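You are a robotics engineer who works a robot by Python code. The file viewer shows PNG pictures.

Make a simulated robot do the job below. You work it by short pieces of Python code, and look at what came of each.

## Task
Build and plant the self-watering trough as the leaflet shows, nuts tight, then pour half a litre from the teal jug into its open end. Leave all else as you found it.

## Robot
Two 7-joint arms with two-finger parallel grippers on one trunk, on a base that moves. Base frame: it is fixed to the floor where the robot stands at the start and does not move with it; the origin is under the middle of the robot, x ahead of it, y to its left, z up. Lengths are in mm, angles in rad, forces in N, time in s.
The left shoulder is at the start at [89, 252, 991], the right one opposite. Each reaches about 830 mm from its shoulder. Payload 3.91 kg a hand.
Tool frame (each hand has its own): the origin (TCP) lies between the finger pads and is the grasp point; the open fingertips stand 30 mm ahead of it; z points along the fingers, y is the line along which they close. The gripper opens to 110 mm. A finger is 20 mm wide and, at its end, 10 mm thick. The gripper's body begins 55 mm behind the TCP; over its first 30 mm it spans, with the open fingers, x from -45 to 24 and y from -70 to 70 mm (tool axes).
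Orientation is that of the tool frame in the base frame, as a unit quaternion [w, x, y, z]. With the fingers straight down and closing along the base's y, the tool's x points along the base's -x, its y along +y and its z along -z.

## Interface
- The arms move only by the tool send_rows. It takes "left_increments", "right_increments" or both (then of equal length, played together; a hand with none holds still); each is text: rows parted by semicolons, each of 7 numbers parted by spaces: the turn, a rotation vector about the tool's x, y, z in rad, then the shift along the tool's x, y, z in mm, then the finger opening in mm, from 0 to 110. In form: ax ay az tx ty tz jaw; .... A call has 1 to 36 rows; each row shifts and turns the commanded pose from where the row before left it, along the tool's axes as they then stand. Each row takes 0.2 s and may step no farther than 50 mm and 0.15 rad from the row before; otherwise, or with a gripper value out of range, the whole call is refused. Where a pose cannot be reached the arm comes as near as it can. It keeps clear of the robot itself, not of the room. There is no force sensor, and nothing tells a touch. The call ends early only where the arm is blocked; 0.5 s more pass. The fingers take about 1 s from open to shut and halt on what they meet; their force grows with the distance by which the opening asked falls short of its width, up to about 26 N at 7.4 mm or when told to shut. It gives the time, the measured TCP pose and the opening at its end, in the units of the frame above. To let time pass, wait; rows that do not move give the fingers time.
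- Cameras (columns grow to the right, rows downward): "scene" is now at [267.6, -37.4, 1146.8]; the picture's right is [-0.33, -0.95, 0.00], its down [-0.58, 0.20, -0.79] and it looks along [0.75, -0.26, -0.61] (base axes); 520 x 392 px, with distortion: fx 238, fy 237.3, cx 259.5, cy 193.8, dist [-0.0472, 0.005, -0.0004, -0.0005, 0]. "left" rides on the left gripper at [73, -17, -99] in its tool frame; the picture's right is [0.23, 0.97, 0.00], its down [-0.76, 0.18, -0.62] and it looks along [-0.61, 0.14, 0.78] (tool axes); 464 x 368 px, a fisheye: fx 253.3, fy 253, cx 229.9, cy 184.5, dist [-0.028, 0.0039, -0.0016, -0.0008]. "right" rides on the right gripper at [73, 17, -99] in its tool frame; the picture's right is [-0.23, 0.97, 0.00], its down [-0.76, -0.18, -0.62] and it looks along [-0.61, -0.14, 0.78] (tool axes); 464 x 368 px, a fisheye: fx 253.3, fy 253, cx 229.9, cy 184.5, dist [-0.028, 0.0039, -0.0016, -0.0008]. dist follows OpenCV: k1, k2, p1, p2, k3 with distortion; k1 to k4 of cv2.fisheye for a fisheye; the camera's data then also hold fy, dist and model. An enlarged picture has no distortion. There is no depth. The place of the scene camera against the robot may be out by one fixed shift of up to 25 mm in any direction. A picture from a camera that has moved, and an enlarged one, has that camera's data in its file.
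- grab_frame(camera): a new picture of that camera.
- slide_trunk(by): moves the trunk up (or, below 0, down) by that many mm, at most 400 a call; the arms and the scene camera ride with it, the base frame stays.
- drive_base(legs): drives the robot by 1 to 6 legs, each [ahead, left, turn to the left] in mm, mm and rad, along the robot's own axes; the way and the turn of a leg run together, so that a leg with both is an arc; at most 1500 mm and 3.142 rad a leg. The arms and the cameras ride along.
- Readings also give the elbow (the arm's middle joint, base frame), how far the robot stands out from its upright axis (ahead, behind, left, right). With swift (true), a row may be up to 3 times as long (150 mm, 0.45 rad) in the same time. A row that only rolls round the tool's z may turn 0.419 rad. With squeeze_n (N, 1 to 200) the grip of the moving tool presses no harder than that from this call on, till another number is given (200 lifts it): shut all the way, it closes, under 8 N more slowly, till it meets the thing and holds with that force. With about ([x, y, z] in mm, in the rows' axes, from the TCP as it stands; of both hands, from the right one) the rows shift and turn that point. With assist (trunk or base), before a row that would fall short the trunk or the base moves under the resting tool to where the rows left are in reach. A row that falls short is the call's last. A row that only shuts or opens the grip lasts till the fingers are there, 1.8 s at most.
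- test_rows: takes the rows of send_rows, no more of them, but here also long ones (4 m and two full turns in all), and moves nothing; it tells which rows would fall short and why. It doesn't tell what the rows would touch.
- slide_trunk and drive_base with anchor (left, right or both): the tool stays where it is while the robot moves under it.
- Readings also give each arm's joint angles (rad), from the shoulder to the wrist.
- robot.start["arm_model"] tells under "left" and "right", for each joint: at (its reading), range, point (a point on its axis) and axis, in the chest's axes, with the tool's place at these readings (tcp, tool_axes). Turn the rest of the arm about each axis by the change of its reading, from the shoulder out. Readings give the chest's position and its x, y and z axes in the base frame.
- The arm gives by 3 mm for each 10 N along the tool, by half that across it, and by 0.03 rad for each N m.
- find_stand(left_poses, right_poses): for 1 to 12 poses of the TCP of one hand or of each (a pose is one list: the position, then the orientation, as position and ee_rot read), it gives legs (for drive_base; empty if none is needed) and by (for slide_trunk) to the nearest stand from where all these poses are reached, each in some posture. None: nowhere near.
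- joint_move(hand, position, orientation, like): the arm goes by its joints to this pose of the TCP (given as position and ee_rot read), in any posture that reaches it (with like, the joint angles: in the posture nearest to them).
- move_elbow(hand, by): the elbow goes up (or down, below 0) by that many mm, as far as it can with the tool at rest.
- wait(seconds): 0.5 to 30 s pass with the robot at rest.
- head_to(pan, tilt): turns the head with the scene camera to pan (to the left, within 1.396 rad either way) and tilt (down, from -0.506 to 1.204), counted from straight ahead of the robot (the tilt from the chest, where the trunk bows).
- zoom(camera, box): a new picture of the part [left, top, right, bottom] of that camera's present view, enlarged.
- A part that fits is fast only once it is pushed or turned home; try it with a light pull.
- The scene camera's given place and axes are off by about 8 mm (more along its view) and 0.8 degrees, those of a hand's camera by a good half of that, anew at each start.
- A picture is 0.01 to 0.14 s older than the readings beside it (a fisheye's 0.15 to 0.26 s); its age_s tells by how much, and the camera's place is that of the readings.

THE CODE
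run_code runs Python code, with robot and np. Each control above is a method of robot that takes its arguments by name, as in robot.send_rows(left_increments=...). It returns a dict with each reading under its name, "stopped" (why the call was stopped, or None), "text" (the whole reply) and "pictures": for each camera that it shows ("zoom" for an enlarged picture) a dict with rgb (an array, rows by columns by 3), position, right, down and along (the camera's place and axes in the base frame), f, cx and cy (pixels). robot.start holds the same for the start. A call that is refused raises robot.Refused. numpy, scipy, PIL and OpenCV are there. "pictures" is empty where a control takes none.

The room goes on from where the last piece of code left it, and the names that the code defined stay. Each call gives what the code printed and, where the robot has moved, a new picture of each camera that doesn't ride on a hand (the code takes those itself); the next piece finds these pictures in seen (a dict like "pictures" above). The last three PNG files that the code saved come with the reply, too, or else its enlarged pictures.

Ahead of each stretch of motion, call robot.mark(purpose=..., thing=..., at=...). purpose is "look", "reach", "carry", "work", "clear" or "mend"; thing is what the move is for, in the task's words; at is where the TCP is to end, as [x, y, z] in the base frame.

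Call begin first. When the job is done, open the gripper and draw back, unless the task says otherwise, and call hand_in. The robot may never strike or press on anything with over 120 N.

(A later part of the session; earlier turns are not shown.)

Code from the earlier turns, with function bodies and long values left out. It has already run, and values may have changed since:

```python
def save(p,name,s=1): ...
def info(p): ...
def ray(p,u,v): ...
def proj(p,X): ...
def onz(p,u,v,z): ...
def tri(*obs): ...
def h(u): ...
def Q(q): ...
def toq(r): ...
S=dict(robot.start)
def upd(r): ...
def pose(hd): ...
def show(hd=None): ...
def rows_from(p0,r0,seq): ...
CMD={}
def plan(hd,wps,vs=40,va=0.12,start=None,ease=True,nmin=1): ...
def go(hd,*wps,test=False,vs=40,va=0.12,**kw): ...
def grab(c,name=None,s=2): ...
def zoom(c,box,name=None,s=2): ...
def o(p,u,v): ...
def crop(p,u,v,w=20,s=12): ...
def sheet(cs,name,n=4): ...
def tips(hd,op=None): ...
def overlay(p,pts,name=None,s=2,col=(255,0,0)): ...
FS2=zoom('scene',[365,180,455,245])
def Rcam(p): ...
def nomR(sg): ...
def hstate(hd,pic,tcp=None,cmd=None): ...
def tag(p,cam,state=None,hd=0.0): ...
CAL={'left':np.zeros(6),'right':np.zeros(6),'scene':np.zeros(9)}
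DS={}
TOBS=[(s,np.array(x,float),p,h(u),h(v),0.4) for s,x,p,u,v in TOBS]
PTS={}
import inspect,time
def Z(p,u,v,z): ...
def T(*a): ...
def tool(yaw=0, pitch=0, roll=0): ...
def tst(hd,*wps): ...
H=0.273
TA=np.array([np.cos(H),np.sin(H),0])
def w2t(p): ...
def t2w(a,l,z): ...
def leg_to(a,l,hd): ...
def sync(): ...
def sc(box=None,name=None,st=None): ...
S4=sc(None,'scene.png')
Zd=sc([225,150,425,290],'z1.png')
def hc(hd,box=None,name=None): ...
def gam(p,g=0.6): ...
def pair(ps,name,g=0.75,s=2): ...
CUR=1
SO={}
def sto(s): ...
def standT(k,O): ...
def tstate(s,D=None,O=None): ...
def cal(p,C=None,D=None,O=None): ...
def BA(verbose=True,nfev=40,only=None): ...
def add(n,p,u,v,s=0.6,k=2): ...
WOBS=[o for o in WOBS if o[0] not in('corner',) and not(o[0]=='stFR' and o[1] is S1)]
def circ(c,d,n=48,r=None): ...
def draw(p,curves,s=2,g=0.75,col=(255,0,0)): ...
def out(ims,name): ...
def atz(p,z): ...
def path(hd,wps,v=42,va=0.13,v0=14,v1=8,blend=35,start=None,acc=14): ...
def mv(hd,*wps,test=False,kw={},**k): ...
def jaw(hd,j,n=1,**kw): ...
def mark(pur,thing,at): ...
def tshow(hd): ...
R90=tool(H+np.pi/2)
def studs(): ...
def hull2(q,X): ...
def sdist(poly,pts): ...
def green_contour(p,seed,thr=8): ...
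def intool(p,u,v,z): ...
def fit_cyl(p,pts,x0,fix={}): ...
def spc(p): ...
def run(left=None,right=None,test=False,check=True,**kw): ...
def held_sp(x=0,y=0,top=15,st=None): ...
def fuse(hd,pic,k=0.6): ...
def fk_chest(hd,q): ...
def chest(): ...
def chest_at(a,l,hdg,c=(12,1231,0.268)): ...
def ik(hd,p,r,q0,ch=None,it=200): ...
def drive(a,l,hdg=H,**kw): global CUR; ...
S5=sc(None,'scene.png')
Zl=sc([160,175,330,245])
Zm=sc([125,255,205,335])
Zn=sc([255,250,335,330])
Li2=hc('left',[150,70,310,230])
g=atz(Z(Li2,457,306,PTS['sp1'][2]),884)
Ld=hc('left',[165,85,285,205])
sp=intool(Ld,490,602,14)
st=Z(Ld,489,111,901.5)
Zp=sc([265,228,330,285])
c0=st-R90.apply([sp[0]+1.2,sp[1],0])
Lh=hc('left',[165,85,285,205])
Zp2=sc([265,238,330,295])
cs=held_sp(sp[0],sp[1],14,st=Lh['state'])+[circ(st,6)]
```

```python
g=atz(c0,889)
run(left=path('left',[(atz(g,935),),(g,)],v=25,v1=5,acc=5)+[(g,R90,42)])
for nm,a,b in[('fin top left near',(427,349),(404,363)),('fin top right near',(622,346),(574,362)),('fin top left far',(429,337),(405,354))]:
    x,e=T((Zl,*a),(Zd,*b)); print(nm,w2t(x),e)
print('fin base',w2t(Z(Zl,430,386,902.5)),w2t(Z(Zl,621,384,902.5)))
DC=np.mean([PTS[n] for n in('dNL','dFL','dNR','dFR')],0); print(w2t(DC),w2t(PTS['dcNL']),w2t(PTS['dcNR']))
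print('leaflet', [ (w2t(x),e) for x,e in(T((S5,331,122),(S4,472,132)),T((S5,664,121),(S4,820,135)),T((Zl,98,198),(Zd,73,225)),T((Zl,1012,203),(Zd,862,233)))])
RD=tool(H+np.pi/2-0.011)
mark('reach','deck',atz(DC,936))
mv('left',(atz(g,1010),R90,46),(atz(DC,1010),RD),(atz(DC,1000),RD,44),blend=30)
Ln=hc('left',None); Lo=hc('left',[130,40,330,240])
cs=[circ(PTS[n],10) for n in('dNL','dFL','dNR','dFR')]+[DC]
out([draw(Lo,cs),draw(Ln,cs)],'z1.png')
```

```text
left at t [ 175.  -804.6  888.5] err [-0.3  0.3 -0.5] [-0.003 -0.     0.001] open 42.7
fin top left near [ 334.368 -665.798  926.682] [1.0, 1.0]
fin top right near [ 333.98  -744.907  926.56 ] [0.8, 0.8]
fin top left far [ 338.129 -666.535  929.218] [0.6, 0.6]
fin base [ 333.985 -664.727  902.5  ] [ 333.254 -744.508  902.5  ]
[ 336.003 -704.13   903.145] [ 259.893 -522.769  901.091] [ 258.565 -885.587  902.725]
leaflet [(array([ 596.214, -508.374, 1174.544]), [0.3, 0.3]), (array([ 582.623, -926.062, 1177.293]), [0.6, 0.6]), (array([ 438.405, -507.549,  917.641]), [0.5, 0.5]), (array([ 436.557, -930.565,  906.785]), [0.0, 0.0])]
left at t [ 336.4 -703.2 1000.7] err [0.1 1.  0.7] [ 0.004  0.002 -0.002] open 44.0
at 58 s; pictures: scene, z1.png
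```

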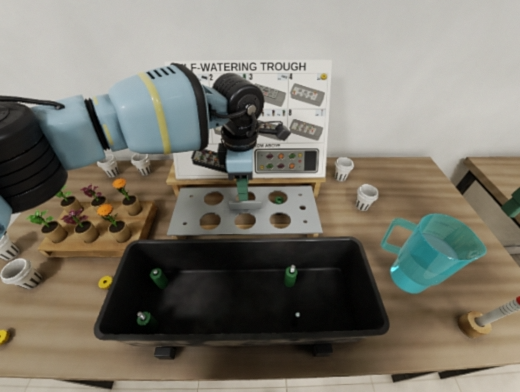

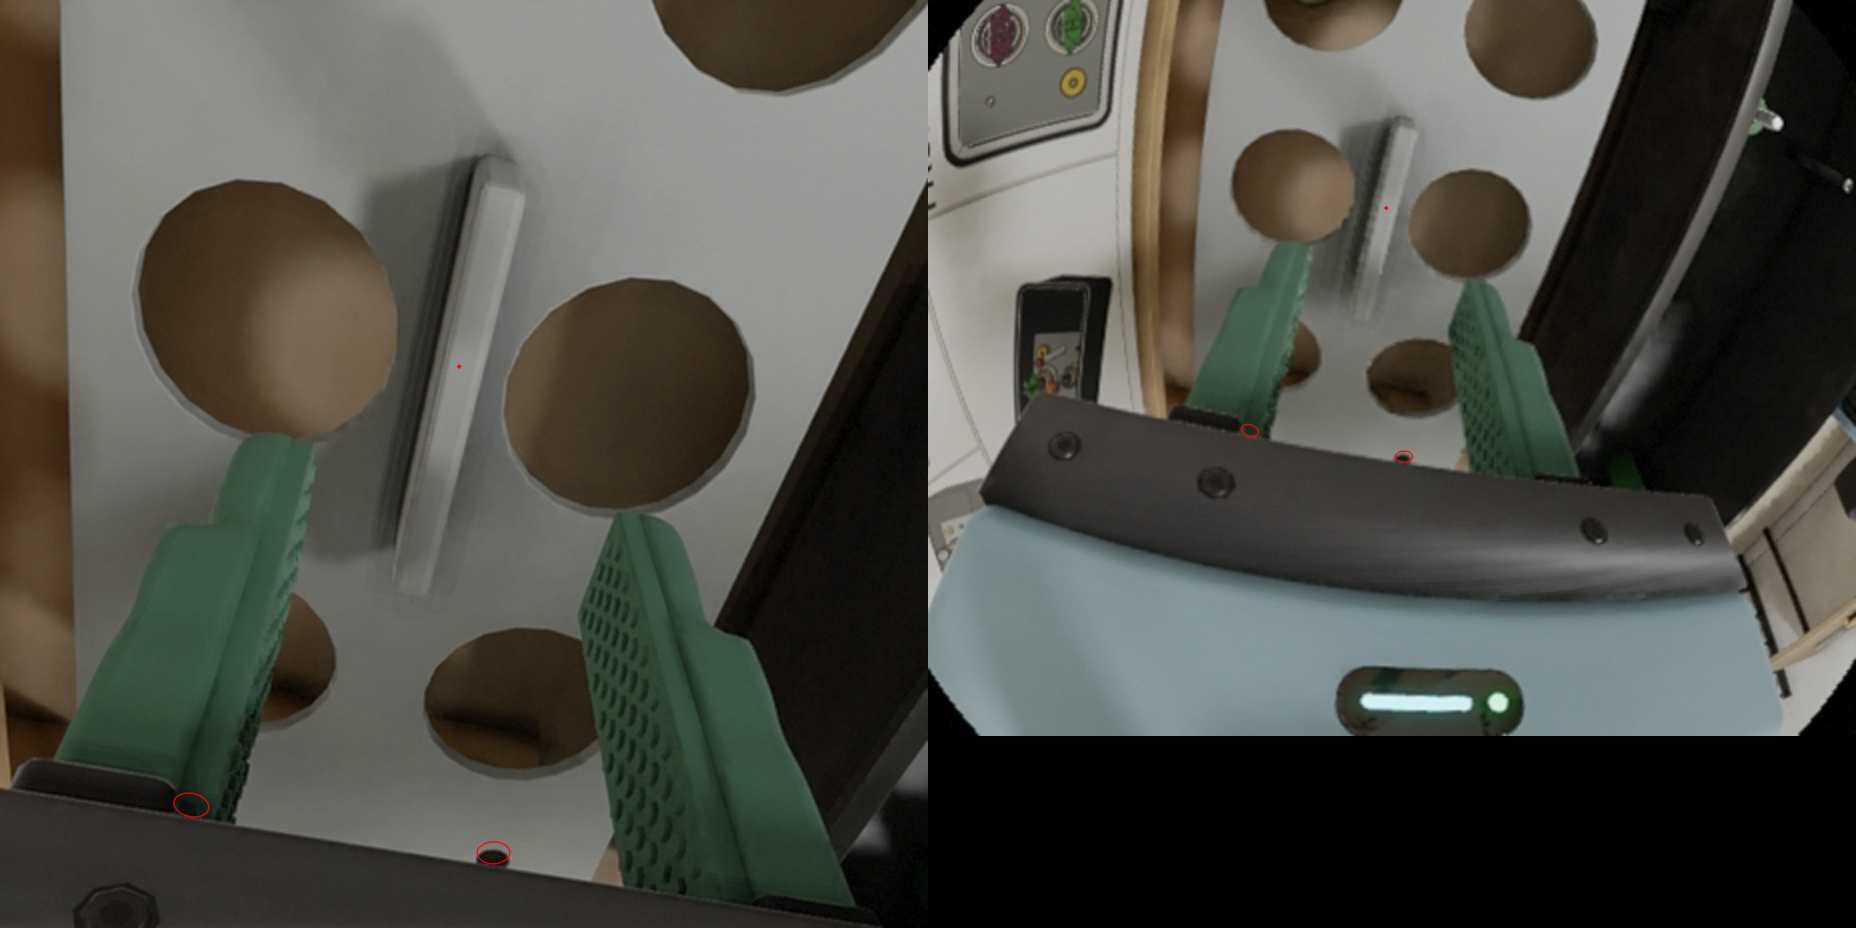

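```python
def fitcirc(p,pts,z):
    X=np.array([Z(p,u,v,z) for u,v in pts])[:,:2]
    A=np.c_[2*X,np.ones(len(X))]; s=np.linalg.lstsq(A,(X**2).sum(1),rcond=None)[0]
    d=2*np.sqrt(s[2]+s[0]**2+s[1]**2); c=np.array([s[0],s[1],z]); return c,d,np.std(np.linalg.norm(X-c[:2],axis=1))
for z in(900,902):
    e=[w2t(Z(Lo,u,v,z)) for u,v in[(60,0),(68,350),(77,690)]]; print(z,e,(e[0][0]-e[2][0])/(e[0][1]-e[2][1]))
    for pts in([(245,180),(132,290),(398,320),(330,436),(190,410),(360,230)],[(635,277),(755,385),(502,400),(620,516),(720,480),(540,315)],[(525,627),(423,705),(520,779),(450,650),(450,755)]):
        c,d,s=fitcirc(Lo,pts,z); print('  ',w2t(c),d,s)
print([w2t(Z(Lo,u,v,928)) for u,v in[(501,187),(411,590)]])
Lp=hc('left',[395,40,464,110]); Lq=hc('left',[210,205,265,245])
out([draw(Lp,studs(),g=.6),draw(Lq,cs)],'z1.png')
```

```text
900 [array([ 414.93 , -748.709,  900.   ]), array([ 415.262, -688.007,  900.   ]), array([ 415.454, -594.771,  900.   ])] 0.0034033338583372816
   [ 375.637 -702.767  900.   ] 53.179049500142895 0.19073597802393447
   [ 298.32  -702.502  900.   ] 54.322030015817944 0.6756585526250979
   [ 298.476 -615.937  900.   ] 53.52484566125547 0.3063130480348964
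902 [array([ 414.281, -748.981,  902.   ]), array([ 414.61 , -688.892,  902.   ]), array([ 414.8  , -596.597,  902.   ])] 0.003403333858337619
   [ 375.385 -703.502  902.   ] 52.64236812169377 0.18881107623329207
   [ 298.849 -703.24   902.   ] 53.77381371213092 0.6688398267022347
   [ 299.003 -617.549  902.   ] 52.98467451834858 0.3032217459073317
[array([ 337.685, -743.135,  928.   ]), array([ 337.077, -664.371,  928.   ])]
at 58 s; pictures: z1.png
```

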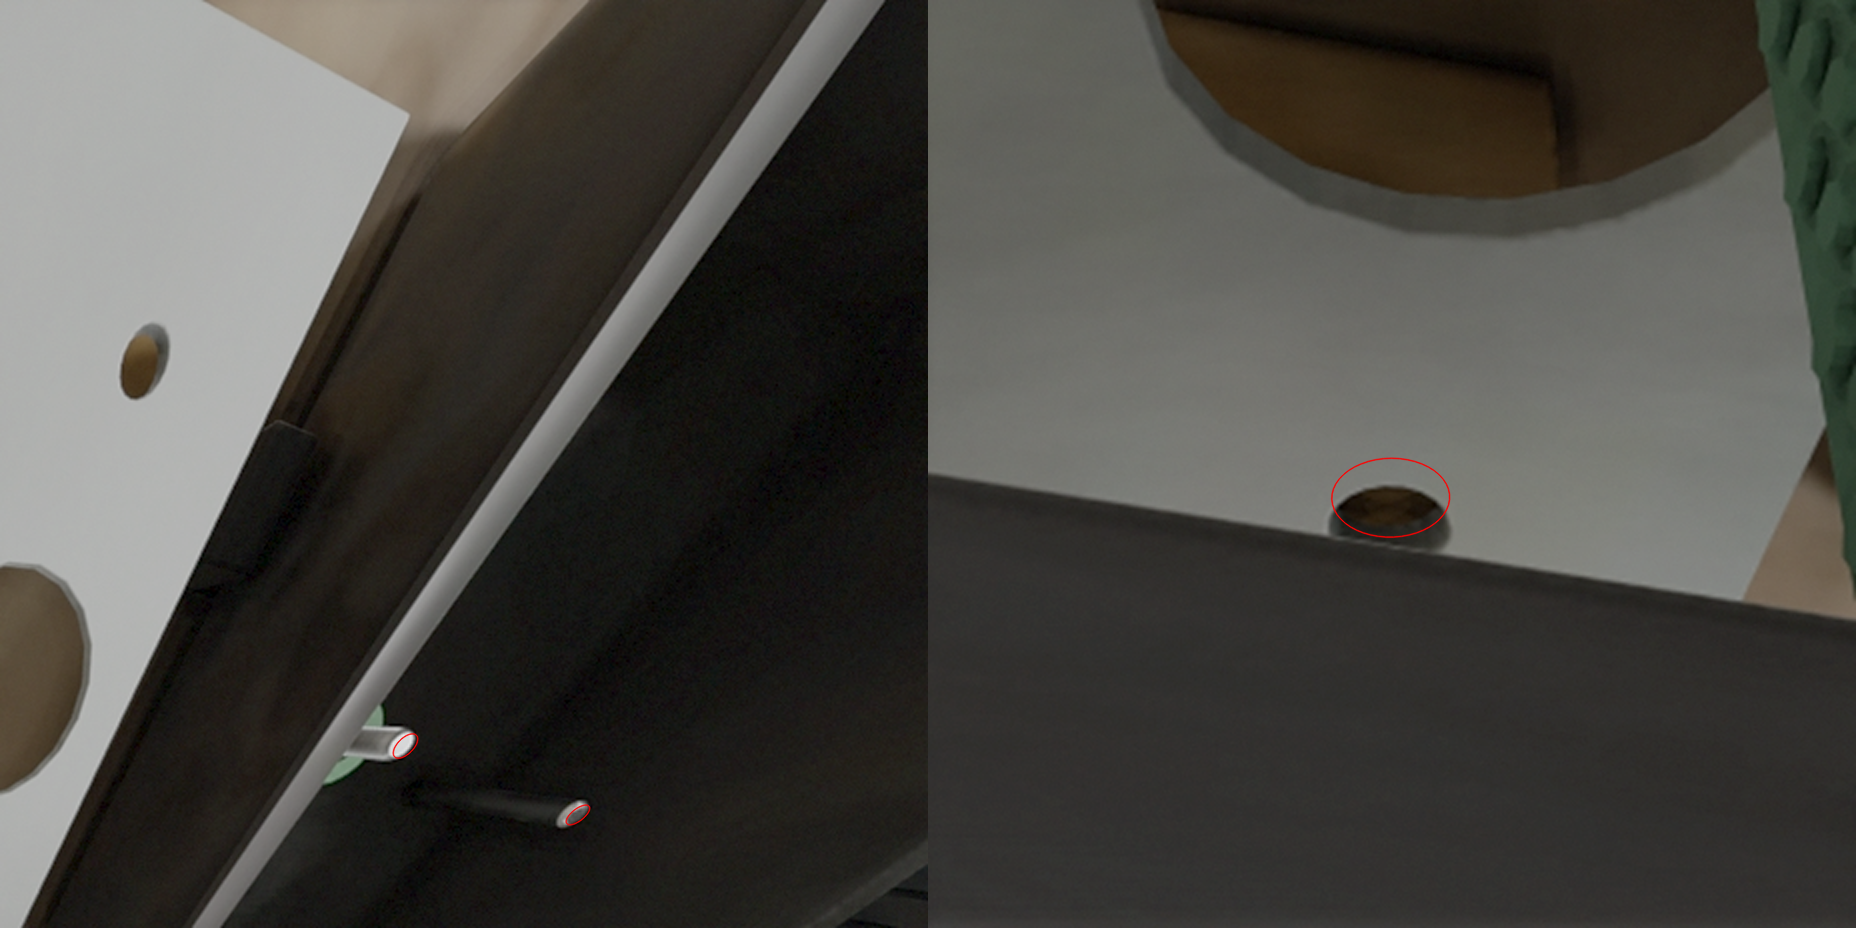

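```python
for n,p,u,v in[('dNR',Lp,144,361),('dcNR',Lp,410,116),('stFR',Lp,403,743),('stNR',Lp,576,812),('dNL',Lq,461,527)]: add(n,p,u,v,0.8)
src=inspect.getsource if False else None
ZEQ=[('stFR','stNL',0),('stNR','stFL',0),('dNL','dNR',0),('dNL','dFL',0),('dNL','dFR',0),('dNL','dcNL',0),('dNR','dcNR',0),('sp1','sp2',0),('sp1','sp3',0),('sp1','sp4',0),('nut1','nut2',0)]
def BA(verbose=True,only=None):
    names=sorted({o[0] for o in WOBS}); sts=sorted({o[1]['state'] for o in WOBS}|{o[0] for o in TOBS}|{o[2]['state'] for o in TOBS})
    stands=sorted({sto(s) for s in sts}-{CUR}); SO.pop(CUR,None)
    for n in names:
        if n not in PTS: PTS[n]=tri(*[(cal(o[1]),o[2],o[3]) for o in WOBS if o[0]==n])[0]
    x0=np.concatenate([CAL['left'],CAL['right'],CAL['scene']]+[DS.get(s,np.zeros(6)) for s in sts]+[PTS[n] for n in names]+[SO.get(k,np.zeros(3)) for k in stands])
    k1=21+6*len(sts); k2=k1+3*len(names)
    sc_=np.concatenate([[1,1,1,.003,.003,.003]]*2+[[1,1,1,.003,.003,.003,1,1,1]]+[[1,1,1,.003,.003,.003]]*len(sts)+[[1,1,1]]*len(names)+[[1,1,.003]]*len(stands))
    def unp(x):
        return {'left':x[:6],'right':x[6:12],'scene':x[12:21]},{s:x[21+6*i:27+6*i] for i,s in enumerate(sts)},{n:x[k1+3*i:k1+3*i+3] for i,n in enumerate(names)},{k:x[k2+3*i:k2+3*i+3] for i,k in enumerate(stands)}
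    def f(x,det=False):
        C,D,X,O=unp(x); res=[]; cache={}
        def cc(p):
            if id(p) not in cache: cache[id(p)]=cal(p,C,D,O)
            return cache[id(p)]
        for n,p,u,v,s in WOBS:
            q=cc(p); e0=(proj(q,X[n])-[u,v]); e=e0/s; res.append(e)
            if det and np.abs(e).max()>2.5: print('W',n,p['state'],e0,'mm',e0*np.linalg.norm(X[n]-q['position'])/p['f'])
        for stn,xt,p,u,v,s in TOBS:
            tp,tr=tstate(stn,D,O); Xw=tp+tr.apply(xt); q=cc(p)
            e=(proj(q,Xw)-[u,v])*np.linalg.norm(Xw-q['position'])/p['f']/s; res.append(e)
            if det and np.abs(e).max()>2.5: print('T',stn,xt,p['cam'],e*s)
        for k in('left','right'): res.append(C[k]/np.array([3,3,3,.006,.006,.006]))
        res.append(C['scene']/np.array([5,5,8,.01,.01,.01,15,15,15]))
        for s in sts: res.append(D[s]/(np.array([.7,.7,.7,.002,.002,.002]) if s[0]=='s' else np.array([.55,.55,.55,.0017,.0017,.0017])))
        for k in stands: res.append(O[k]/np.array([.7,.7,.001]))
        res.append(np.array([(X[a][2]-X[b][2]-d)/0.2 for a,b,d in ZEQ if a in X and b in X]))
        return np.concatenate(res)
    x=x0.copy()
    for it in range(4):
        r0=f(x); I=np.eye(len(x)); J=np.stack([(f(x+I[i]*sc_[i]*1e-3)-r0)/1e-3 for i in range(len(x))],1)
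        w=1/np.sqrt(np.maximum(1,np.abs(r0)/2)) if it else np.ones(len(r0))
        dx=np.linalg.lstsq(J*w[:,None],-r0*w,rcond=None)[0]; x=x+dx*sc_
        if np.abs(dx).max()<0.15 and it: break
    C,D,X,O=unp(x); CAL.update(C); DS.update(D); PTS.update(X); SO.update(O)
    sd=np.sqrt(np.diag(np.linalg.inv(J.T@J)))*sc_
    if verbose:
        r=f(x,True); print('chi2',r@r,len(r)-len(x),'stands',O)
        for k,i in(('left',0),('right',6),('scene',12)): print(k,C[k][:3],C[k][3:6]*57.3,C[k][6:],'sd',sd[i:i+3],sd[i+3:i+6]*57.3)
        for i,n in enumerate(names):
            if only is None or n in only: print(n,'t',w2t(X[n]),'sd',sd[k1+3*i:k1+3*i+3])
BA()
```

```text
W dcNR s44.2 [-0.183  1.638] mm [-0.147  1.319]
chi2 203.93694655462747 156 stands {0: array([-1.327, -0.15 , -0.001]), 1: array([ 0.454, -0.037,  0.001])}
left [-0.98   0.874  0.598] [-0.335  0.256 -0.25 ] [] sd [0.316 0.291 0.372] [0.085 0.068 0.066]
right [1.244 0.136 1.649] [-0.74  -0.494 -0.366] [] sd [0.563 0.565 0.448] [0.199 0.177 0.128]
scene [ 4.186 -0.627  1.77 ] [-0.226  0.679  0.641] [ -2.27    6.39  -18.846] sd [3.143 3.998 4.284] [0.091 0.085 0.076]
dFL t [ 383.679 -559.607  902.48 ] sd [0.534 0.478 0.57 ]
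dFR t [ 382.841 -850.706  902.55 ] sd [0.807 0.596 0.568]
dNL t [ 292.856 -559.359  902.499] sd [0.368 0.411 0.533]
dNR t [ 292.054 -850.067  902.438] sd [0.475 0.449 0.538]
dcNL t [ 260.364 -523.127  902.4  ] sd [0.389 0.412 0.555]
dcNR t [ 260.087 -885.775  902.33 ] sd [0.472 0.478 0.546]
ftop t [   64.46  -1180.634   972.656] sd [0.964 1.588 1.478]
nut1 t [  58.069 -199.177  831.592] sd [0.46  0.507 0.638]
nut2 t [ 179.403 -377.177  831.631] sd [0.413 0.437 0.648]
sp1 t [  42.996 -327.439  871.1  ] sd [0.388 0.425 0.544]
sp2 t [ 108.924 -397.851  871.073] sd [0.379 0.409 0.55 ]
sp3 t [ 448.33  -184.615  871.085] sd [0.578 0.562 0.581]
sp4 t [ 395.101 -797.09   871.11 ] sd [0.887 0.61  0.578]
stFL t [ 175.2   -514.586  888.458] sd [0.317 0.364 0.509]
stFR t [ 174.725 -805.866  903.323] sd [0.401 0.398 0.516]
stNL t [  84.911 -514.551  903.282] sd [0.344 0.403 0.529]
stNR t [  84.153 -805.636  888.435] sd [0.441 0.434 0.525]
at 58 s; pictures: none, as the robot has not moved
```

```python
def intool2(p,st,u,v,z):
    q=cal(p); tp,tr=tstate(st); o,r=ray(q,h(u),h(v)); o=tr.inv().apply(o-tp); r=tr.inv().apply(r); return o+r*(z-o[2])/r[2]
for z in(-55,-60): print([intool2(Zp,Ld['state'],u,v,z).round(1) for u,v in[(463,248),(903,245)]])
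print([intool2(Zp,Ld['state'],u,v,30).round(1) for u,v in[(470,366),(615,366)]])
print([intool2(FS2,'r2',u-1040,v,-55).round(1) for u,v in[(1337,135),(1545,293),(2060,152)]])
DC=np.mean([PTS[n] for n in('dNL','dFL','dNR','dFR')],0); SCt=np.mean([PTS[n] for n in('stNL','stFL','stNR','stFR')],0)
fuse('left',Lo)
RD=tool(H+np.pi/2-0.003); g=atz(DC,936)
run(left=path('left',[(g,RD,30)],v=25)+[(g,RD,0)])
Lr=hc('left'); Lr2=hc('left',[130,20,330,220])
Zq=sc([160,175,330,245])
cs=[circ(PTS[n],10) for n in('dNL','dFL','dNR','dFR')]
out([draw(Lr2,cs),draw(Zq,cs)],'z1.png')
```

```text
[array([-21.7,  57. , -55. ]), array([ 23.9,  57.6, -55. ])]
[array([-22.6,  60.1, -60. ]), array([ 22.2,  60.6, -60. ])]
[array([-7.6, 22.5, 30. ]), array([11.2, 22.9, 30. ])]
[array([-22.6,  55.4, -55. ]), array([ 22.1,  56.3, -55. ]), array([ 23.7, -57. , -55. ])]
left at t [ 338.  -704.   935.2] err [-0.1  0.9 -0.8] [-0.002 -0.006 -0.004] open 7.7
at 60 s; pictures: scene, z1.png
```

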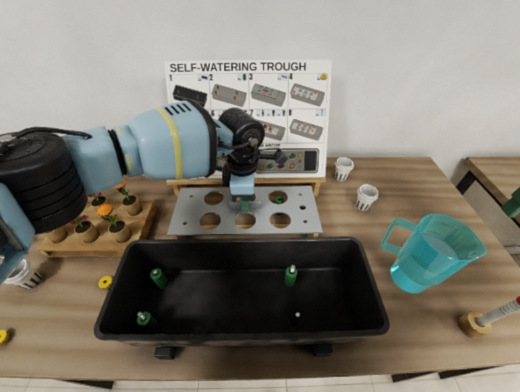

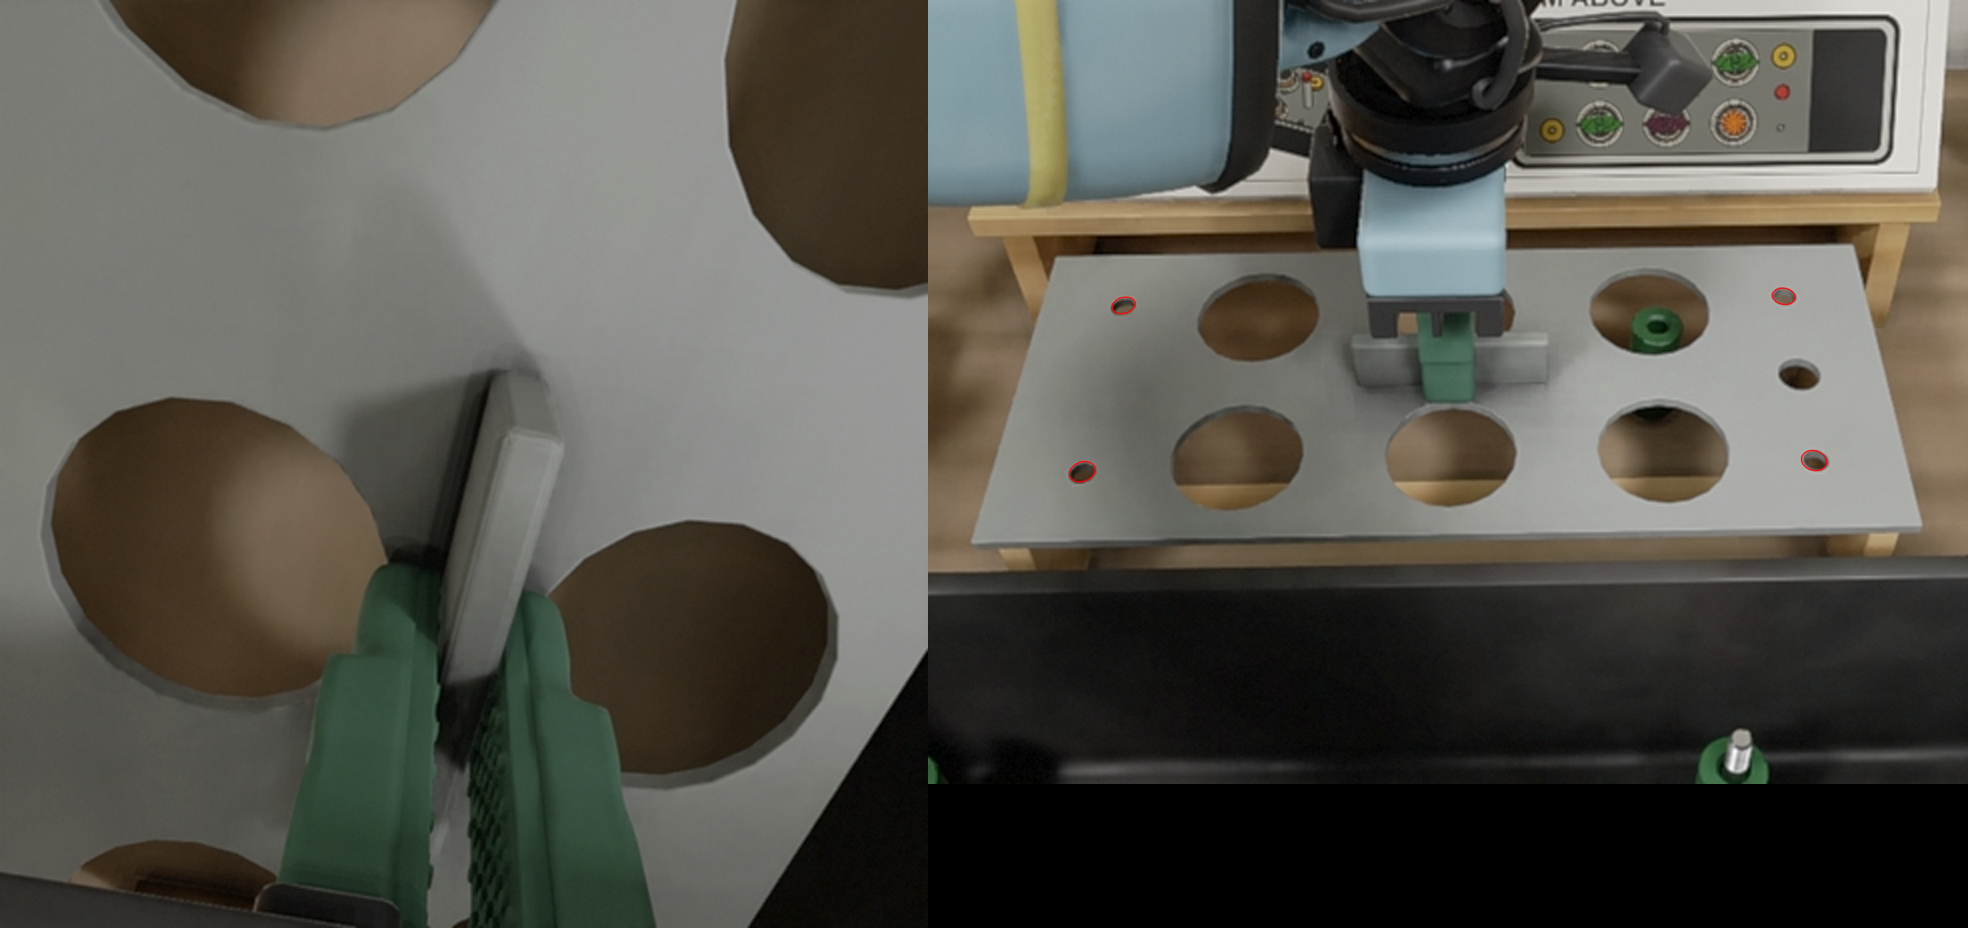

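```python
DECK_ST=Lr2['state']
hold=t2w(140,-510,1010)
mark('carry','deck',hold)
mv('left',(atz(g,1010),),(hold,),blend=30,v=35)
tgt=t2w(385,-815,1010); q0=np.array(S['right_joint angles'])
q1,e,el=ik('right',tgt,tool(H),[1.7,0.1,-1.65,0.9,1.5,-1.4,0.6]); print(q1,e,el)
cp,cr=chest()
for s in np.linspace(0,1,9):
    x,Rm,pts,_=fk_chest('right',q0+(q1-q0)*s); print(w2t(cr@x+cp).round(),(cr@Rm)[:,2].round(2),w2t(cr@pts[3]+cp).round())
Lr3=hc('left',[130,20,330,220]); out([draw(Lr3,[])],'z1.png')
Zr=sc([240,160,340,235],'z2.png')
```

```text
left at t [ 139.4 -507.8 1011.9] err [-1.2  2.   1.9] [-0.005 -0.004 -0.004] open 7.7
[ 1.8    0.151 -1.6    0.924  1.564 -1.523  0.768] 0.2 [  143. -1007.  1215.]
[  160. -1183.  1119.] [ 0. -0. -1.] [ -127. -1288.  1352.]
[  157. -1238.  1082.] [ 0.01  0.17 -0.99] [ -159. -1312.  1285.]
[  165. -1247.  1021.] [-0.01  0.33 -0.94] [ -159. -1316.  1209.]
[  194. -1210.   959.] [-0.07  0.46 -0.89] [ -125. -1301.  1142.]
[  238. -1136.   917.] [-0.16  0.52 -0.84] [  -67. -1267.  1097.]
[  283. -1042.   903.] [-0.25  0.5  -0.83] [    3. -1216.  1084.]
[ 322. -949.  917.] [-0.29  0.38 -0.88] [   70. -1153.  1104.]
[ 354. -872.  952.] [-0.21  0.2  -0.96] [  120. -1082.  1151.]
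[ 385. -815. 1010.] [ 0.  0. -1.] [  143. -1007.  1215.]
at 63 s; pictures: scene, z1.png, z2.png
```

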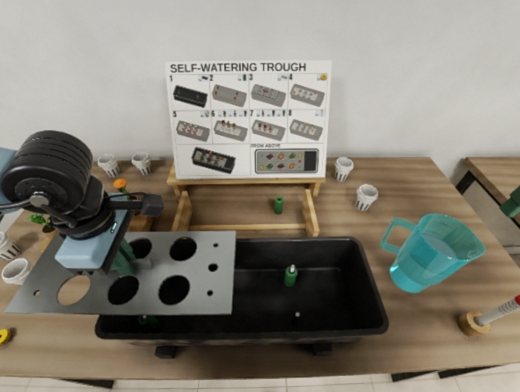

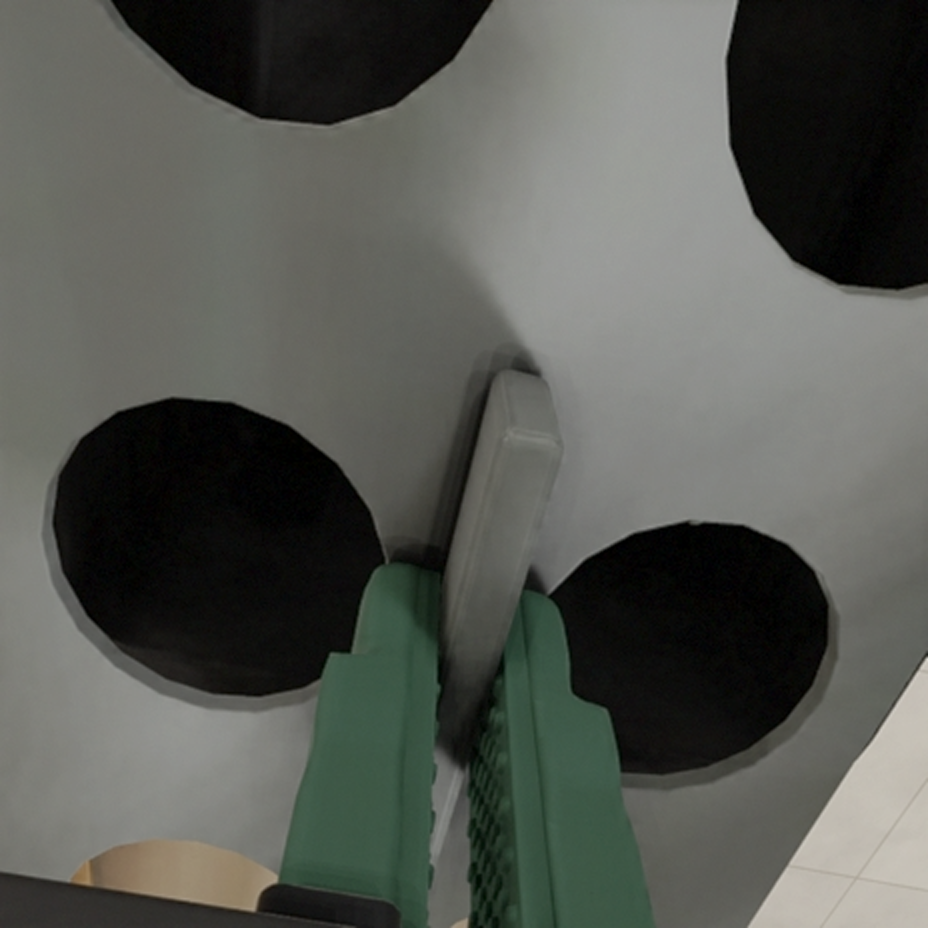

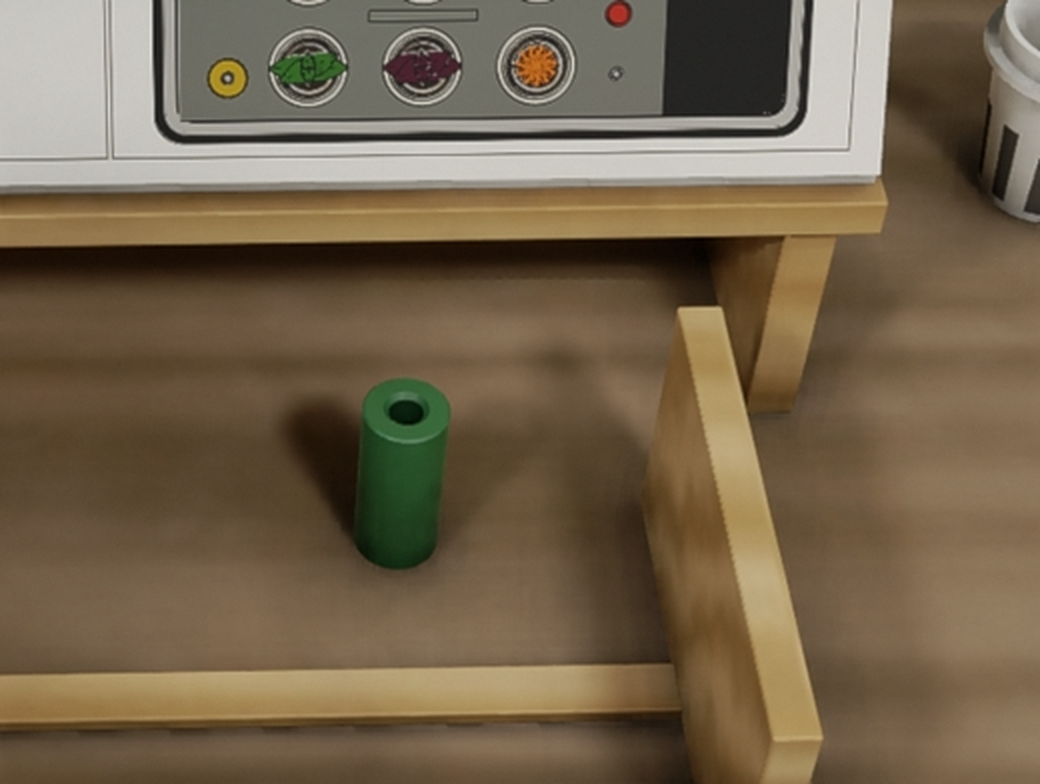

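```python
for tg,sd in[((300,-950,1150),[1.9,0.5,-1.5,1.5,1.5,-1.7,0.6]),((280,-1000,1160),[1.2,0.5,-0.9,1.5,1.5,-1.7,0.6]),((280,-1000,1160),[2.3,0.5,-1.6,1.5,1.5,-1.7,0.6]),((250,-1050,1170),[1.0,1.0,-0.7,1.8,1.9,-1.7,0.6])]:
    q1,e,el=ik('right',t2w(*tg),tool(H),sd); print(tg,q1,e,el)
    print([tuple(w2t(cr@fk_chest('right',q0+(q1-q0)*s)[0]+cp).round().astype(int).tolist()) for s in np.linspace(0,1,7)])
print(w2t(Z(Zr,406,408,871)))
Rj=hc('right',None,'right.png')
```

```text
(300, -950, 1150) [ 1.956  0.649 -1.414  1.528  1.66  -1.805  0.892] 0.0 [   89. -1163.  1266.]
[(160, -1183, 1119), (146, -1226, 1098), (157, -1216, 1063), (194, -1163, 1041), (240, -1087, 1051), (277, -1010, 1089), (300, -950, 1150)]
(280, -1000, 1160) [ 1.758  0.737 -1.084  1.616  1.53  -2.007  0.85 ] 0.2 [   73. -1190.  1221.]
[(160, -1183, 1119), (144, -1226, 1107), (148, -1227, 1081), (176, -1192, 1062), (216, -1134, 1067), (255, -1065, 1101), (280, -1000, 1160)]
(280, -1000, 1160) [ 2.105  0.797 -1.592  1.616  1.769 -1.733  0.828] 0.0 [   54. -1203.  1294.]
[(160, -1183, 1119), (143, -1223, 1102), (151, -1214, 1072), (183, -1166, 1055), (223, -1100, 1066), (257, -1039, 1102), (280, -1000, 1160)]
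(250, -1050, 1170) [ 1.782  0.903 -1.092  1.717  1.603 -2.007  0.808] 0.2 [   36. -1230.  1229.]
[(160, -1183, 1119), (142, -1222, 1114), (140, -1226, 1095), (160, -1200, 1082), (192, -1154, 1088), (226, -1101, 1118), (250, -1050, 1170)]
[ 395.891 -797.84   871.   ]
at 63 s; pictures: right.png
```

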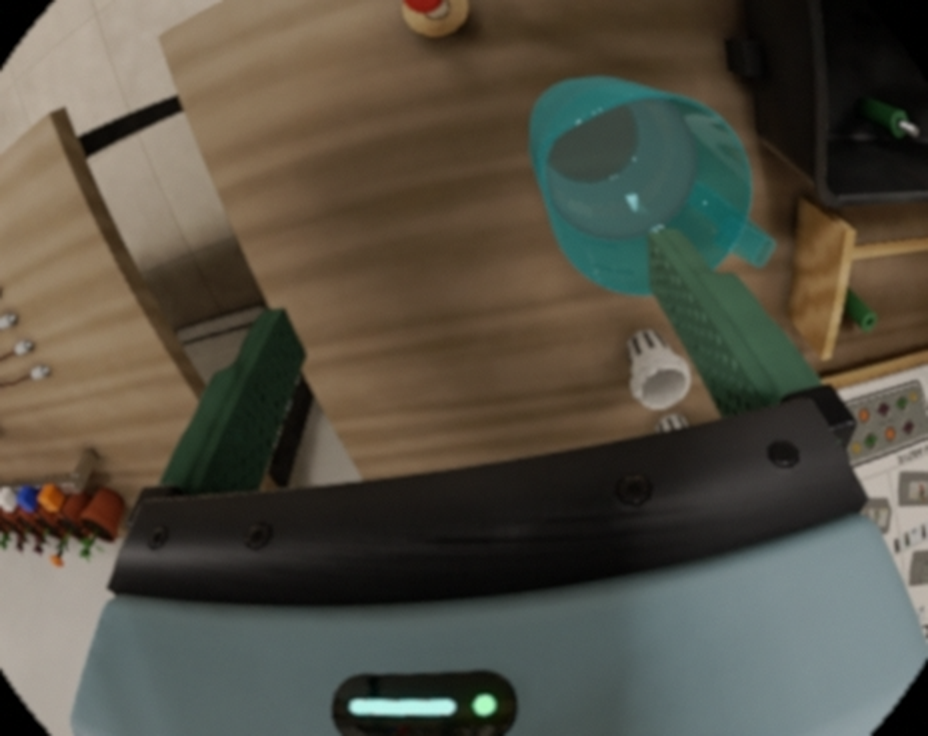

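```python
Rk=hc('right',[400,35,464,185]); Rl=hc('right',[255,25,400,160]); Rm_=hc('right',[190,0,250,40])
Zs=sc([375,200,500,300])
out([draw(Rk,studs()+spc(PTS['sp4']),g=.6),draw(Rm_,[circ(PTS['ftop'],12)])],'z1.png'); pair([Rl,Zs],'z2.png')
mark('reach','spacer',atz(PTS['sp4'],885))
CMD['right'][0],CMD['right'][1]=tstate(Rk['state'])
mv('right',(t2w(175,-1165,1155),None,46),v1=25)
q1,e,el=ik('right',t2w(280,-1000,1160),tool(H),[2.1,0.8,-1.6,1.6,1.77,-1.73,0.83])
r=upd(robot.joint_move(hand='right',position=list(map(float,t2w(280,-1000,1160))),orientation=toq(tool(H)),like=list(map(float,q1))))
print(r['stopped']); tshow('right'); tshow('left')
```

```text
z2.png offsets [   0  928 1968]
right at t [  175.7 -1166.2  1155. ] err [ 1.  -0.9  0. ] [-0.    -0.    -0.001] open 45.6
None
right t [ 280.778 -999.624 1159.   ] q [2.061, 0.796, -1.524, 1.618, 1.74, -1.77, 0.836] elbow [   59.472 -1204.024  1284.   ] [2.793, -3.491]
left t [ 139.226 -509.715 1011.5  ] q [1.901, 0.97, -1.73, 2.26, -1.609, 1.47, -0.279] elbow [  24.007 -227.29  1236.   ] [2.618, -3.142]
at 69 s; pictures: scene, z1.png, z2.png
```

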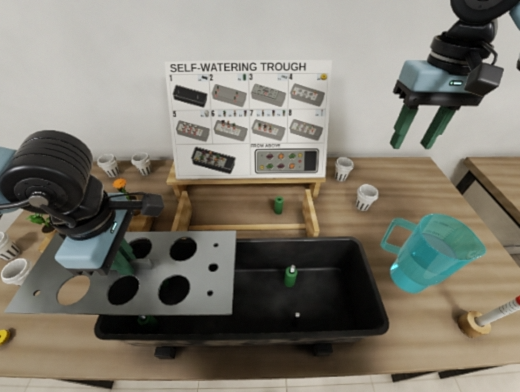

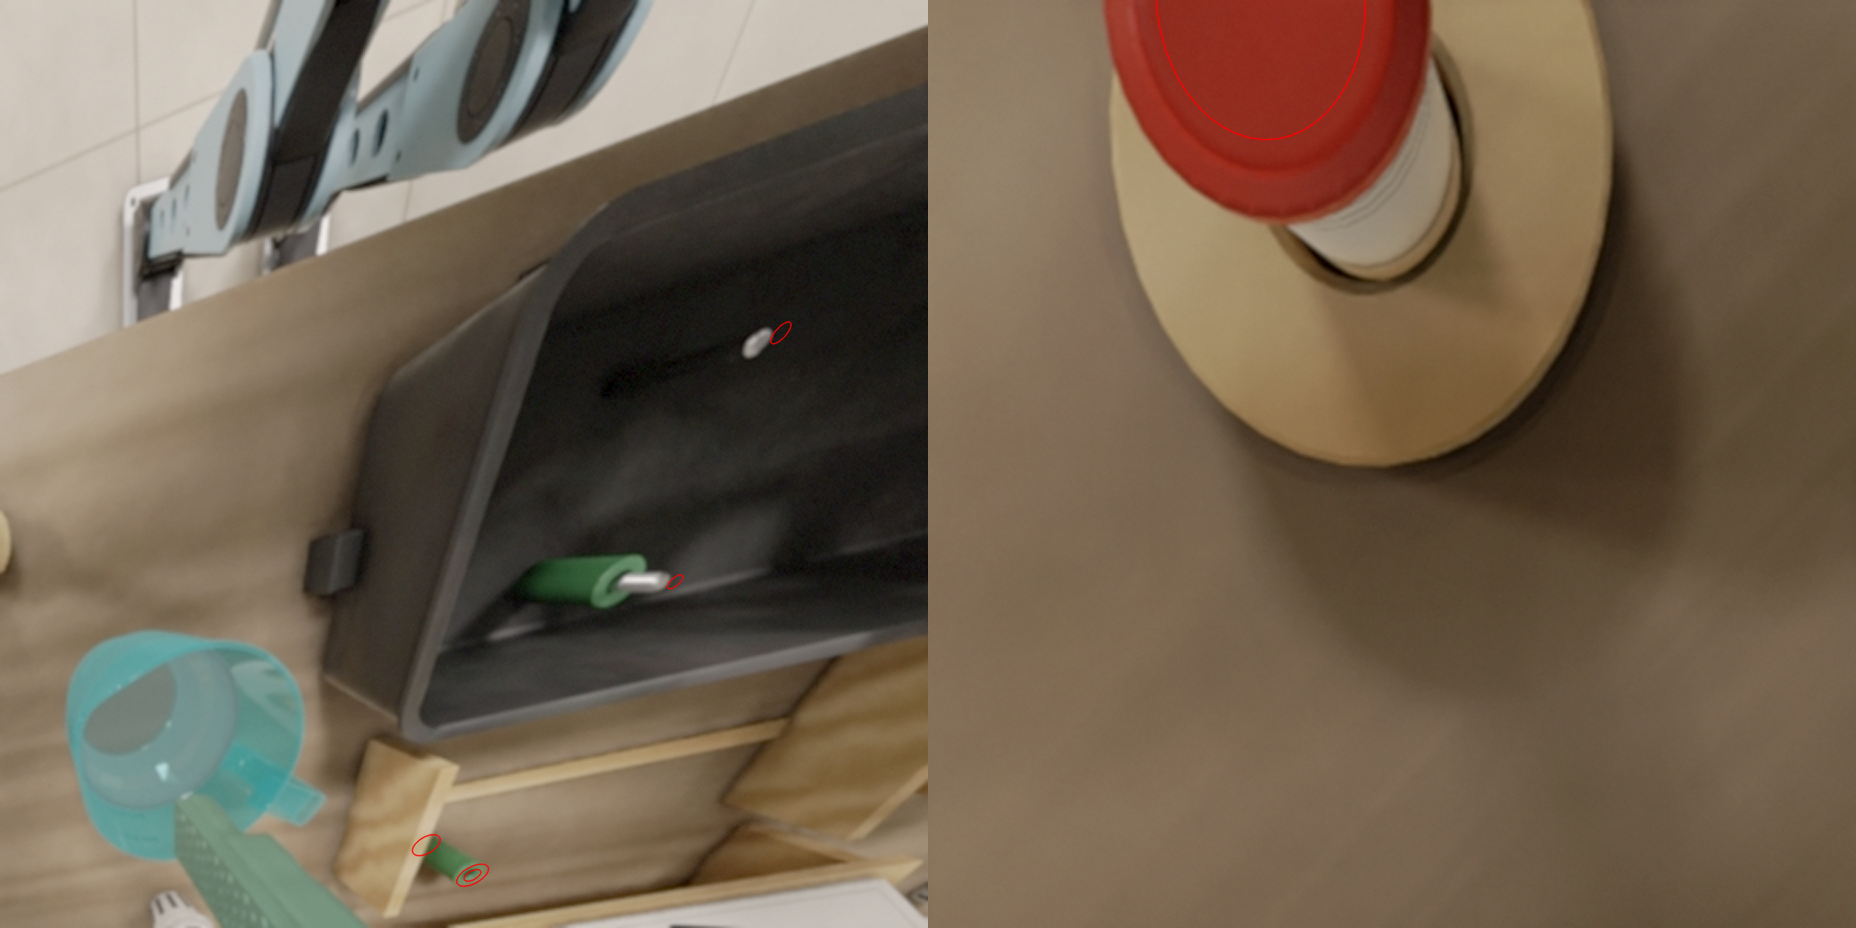

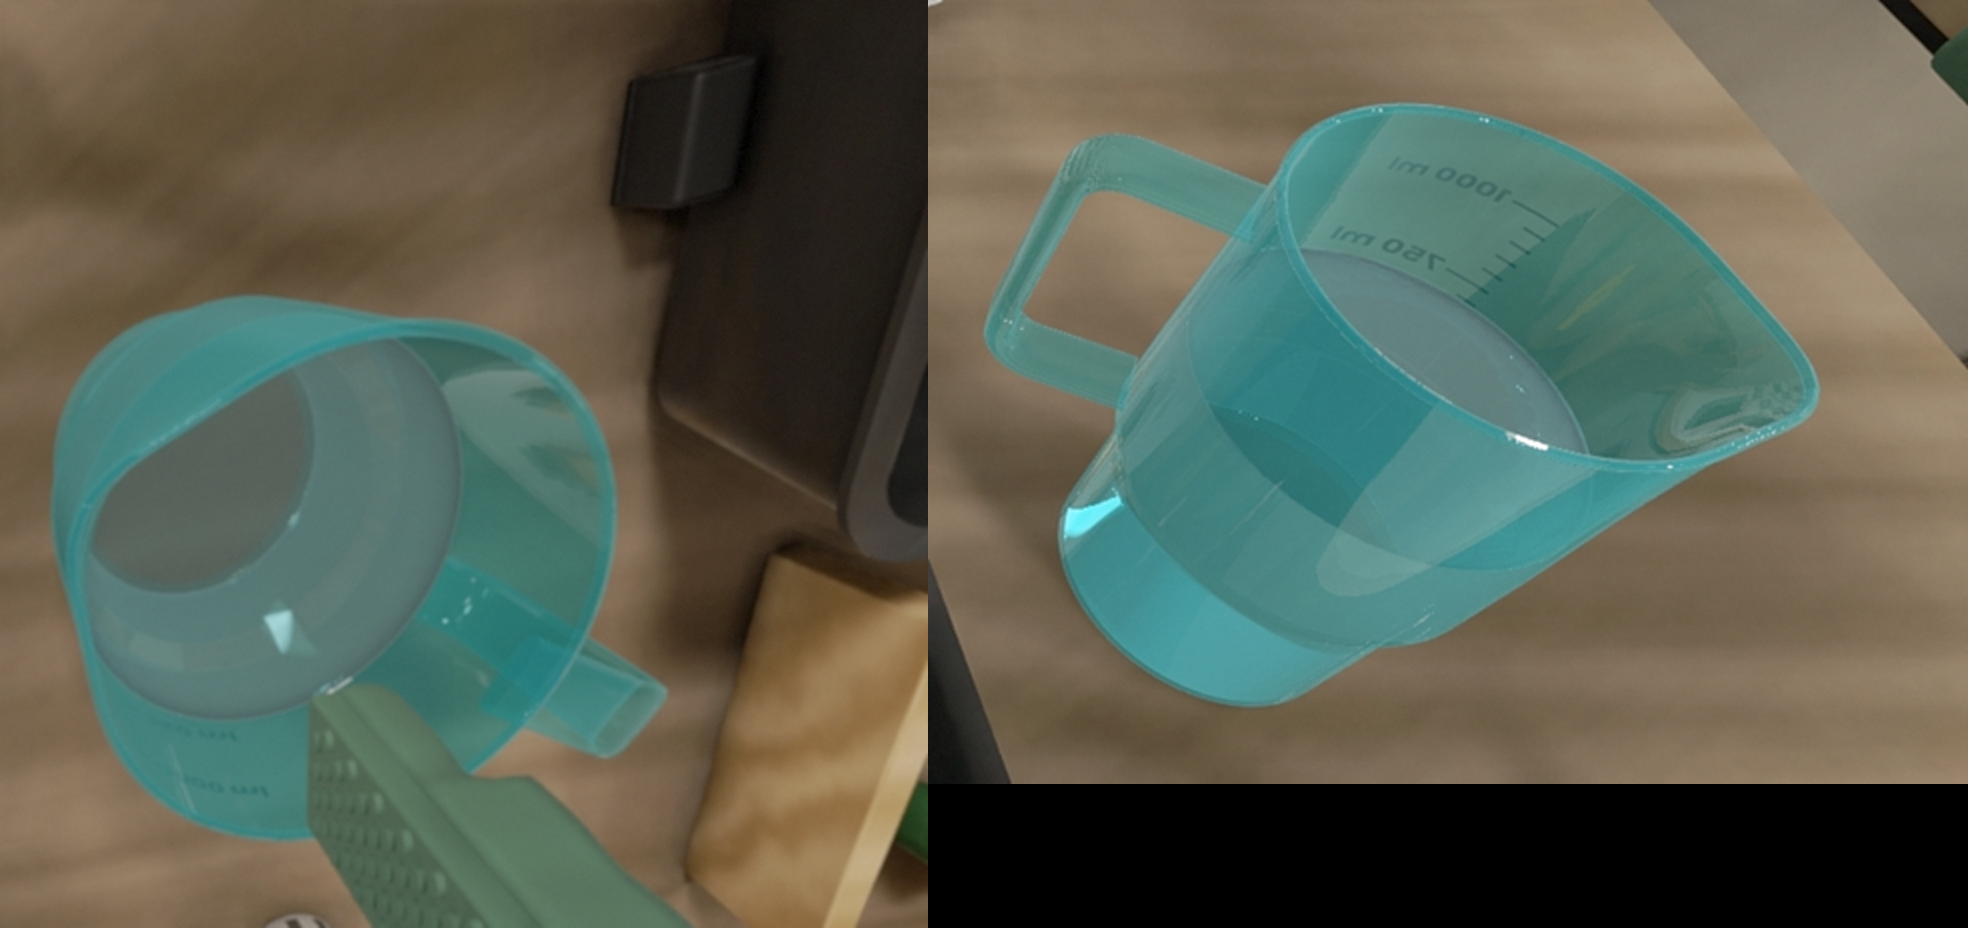

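```python
add('stNR',Rk,757,342,0.8); add('stFR',Rk,661,581,0.8); add('sp4',Rk,471,877,1.0); add('sp4',Zr,406,408)
Rn=hc('right',[330,20,440,130]); Ro=hc('right')
fuse('right',Rn,1.0)
R0=tool(H); g=atz(PTS['sp4'],885)
mv('right',(atz(g-TA*10,1020),R0,46),(atz(g,945),),blend=50)
Rp=hc('right',[150,70,310,230])
out([draw(Rn,studs()+spc(PTS['sp4']),g=.6),draw(Rp,spc(PTS['sp4']))],'z1.png')
```

```text
right at t [ 394.9 -797.9  946.1] err [ 0.  -0.9  1.1] [ 0.    -0.    -0.002] open 45.6
at 72 s; pictures: scene, z1.png
```

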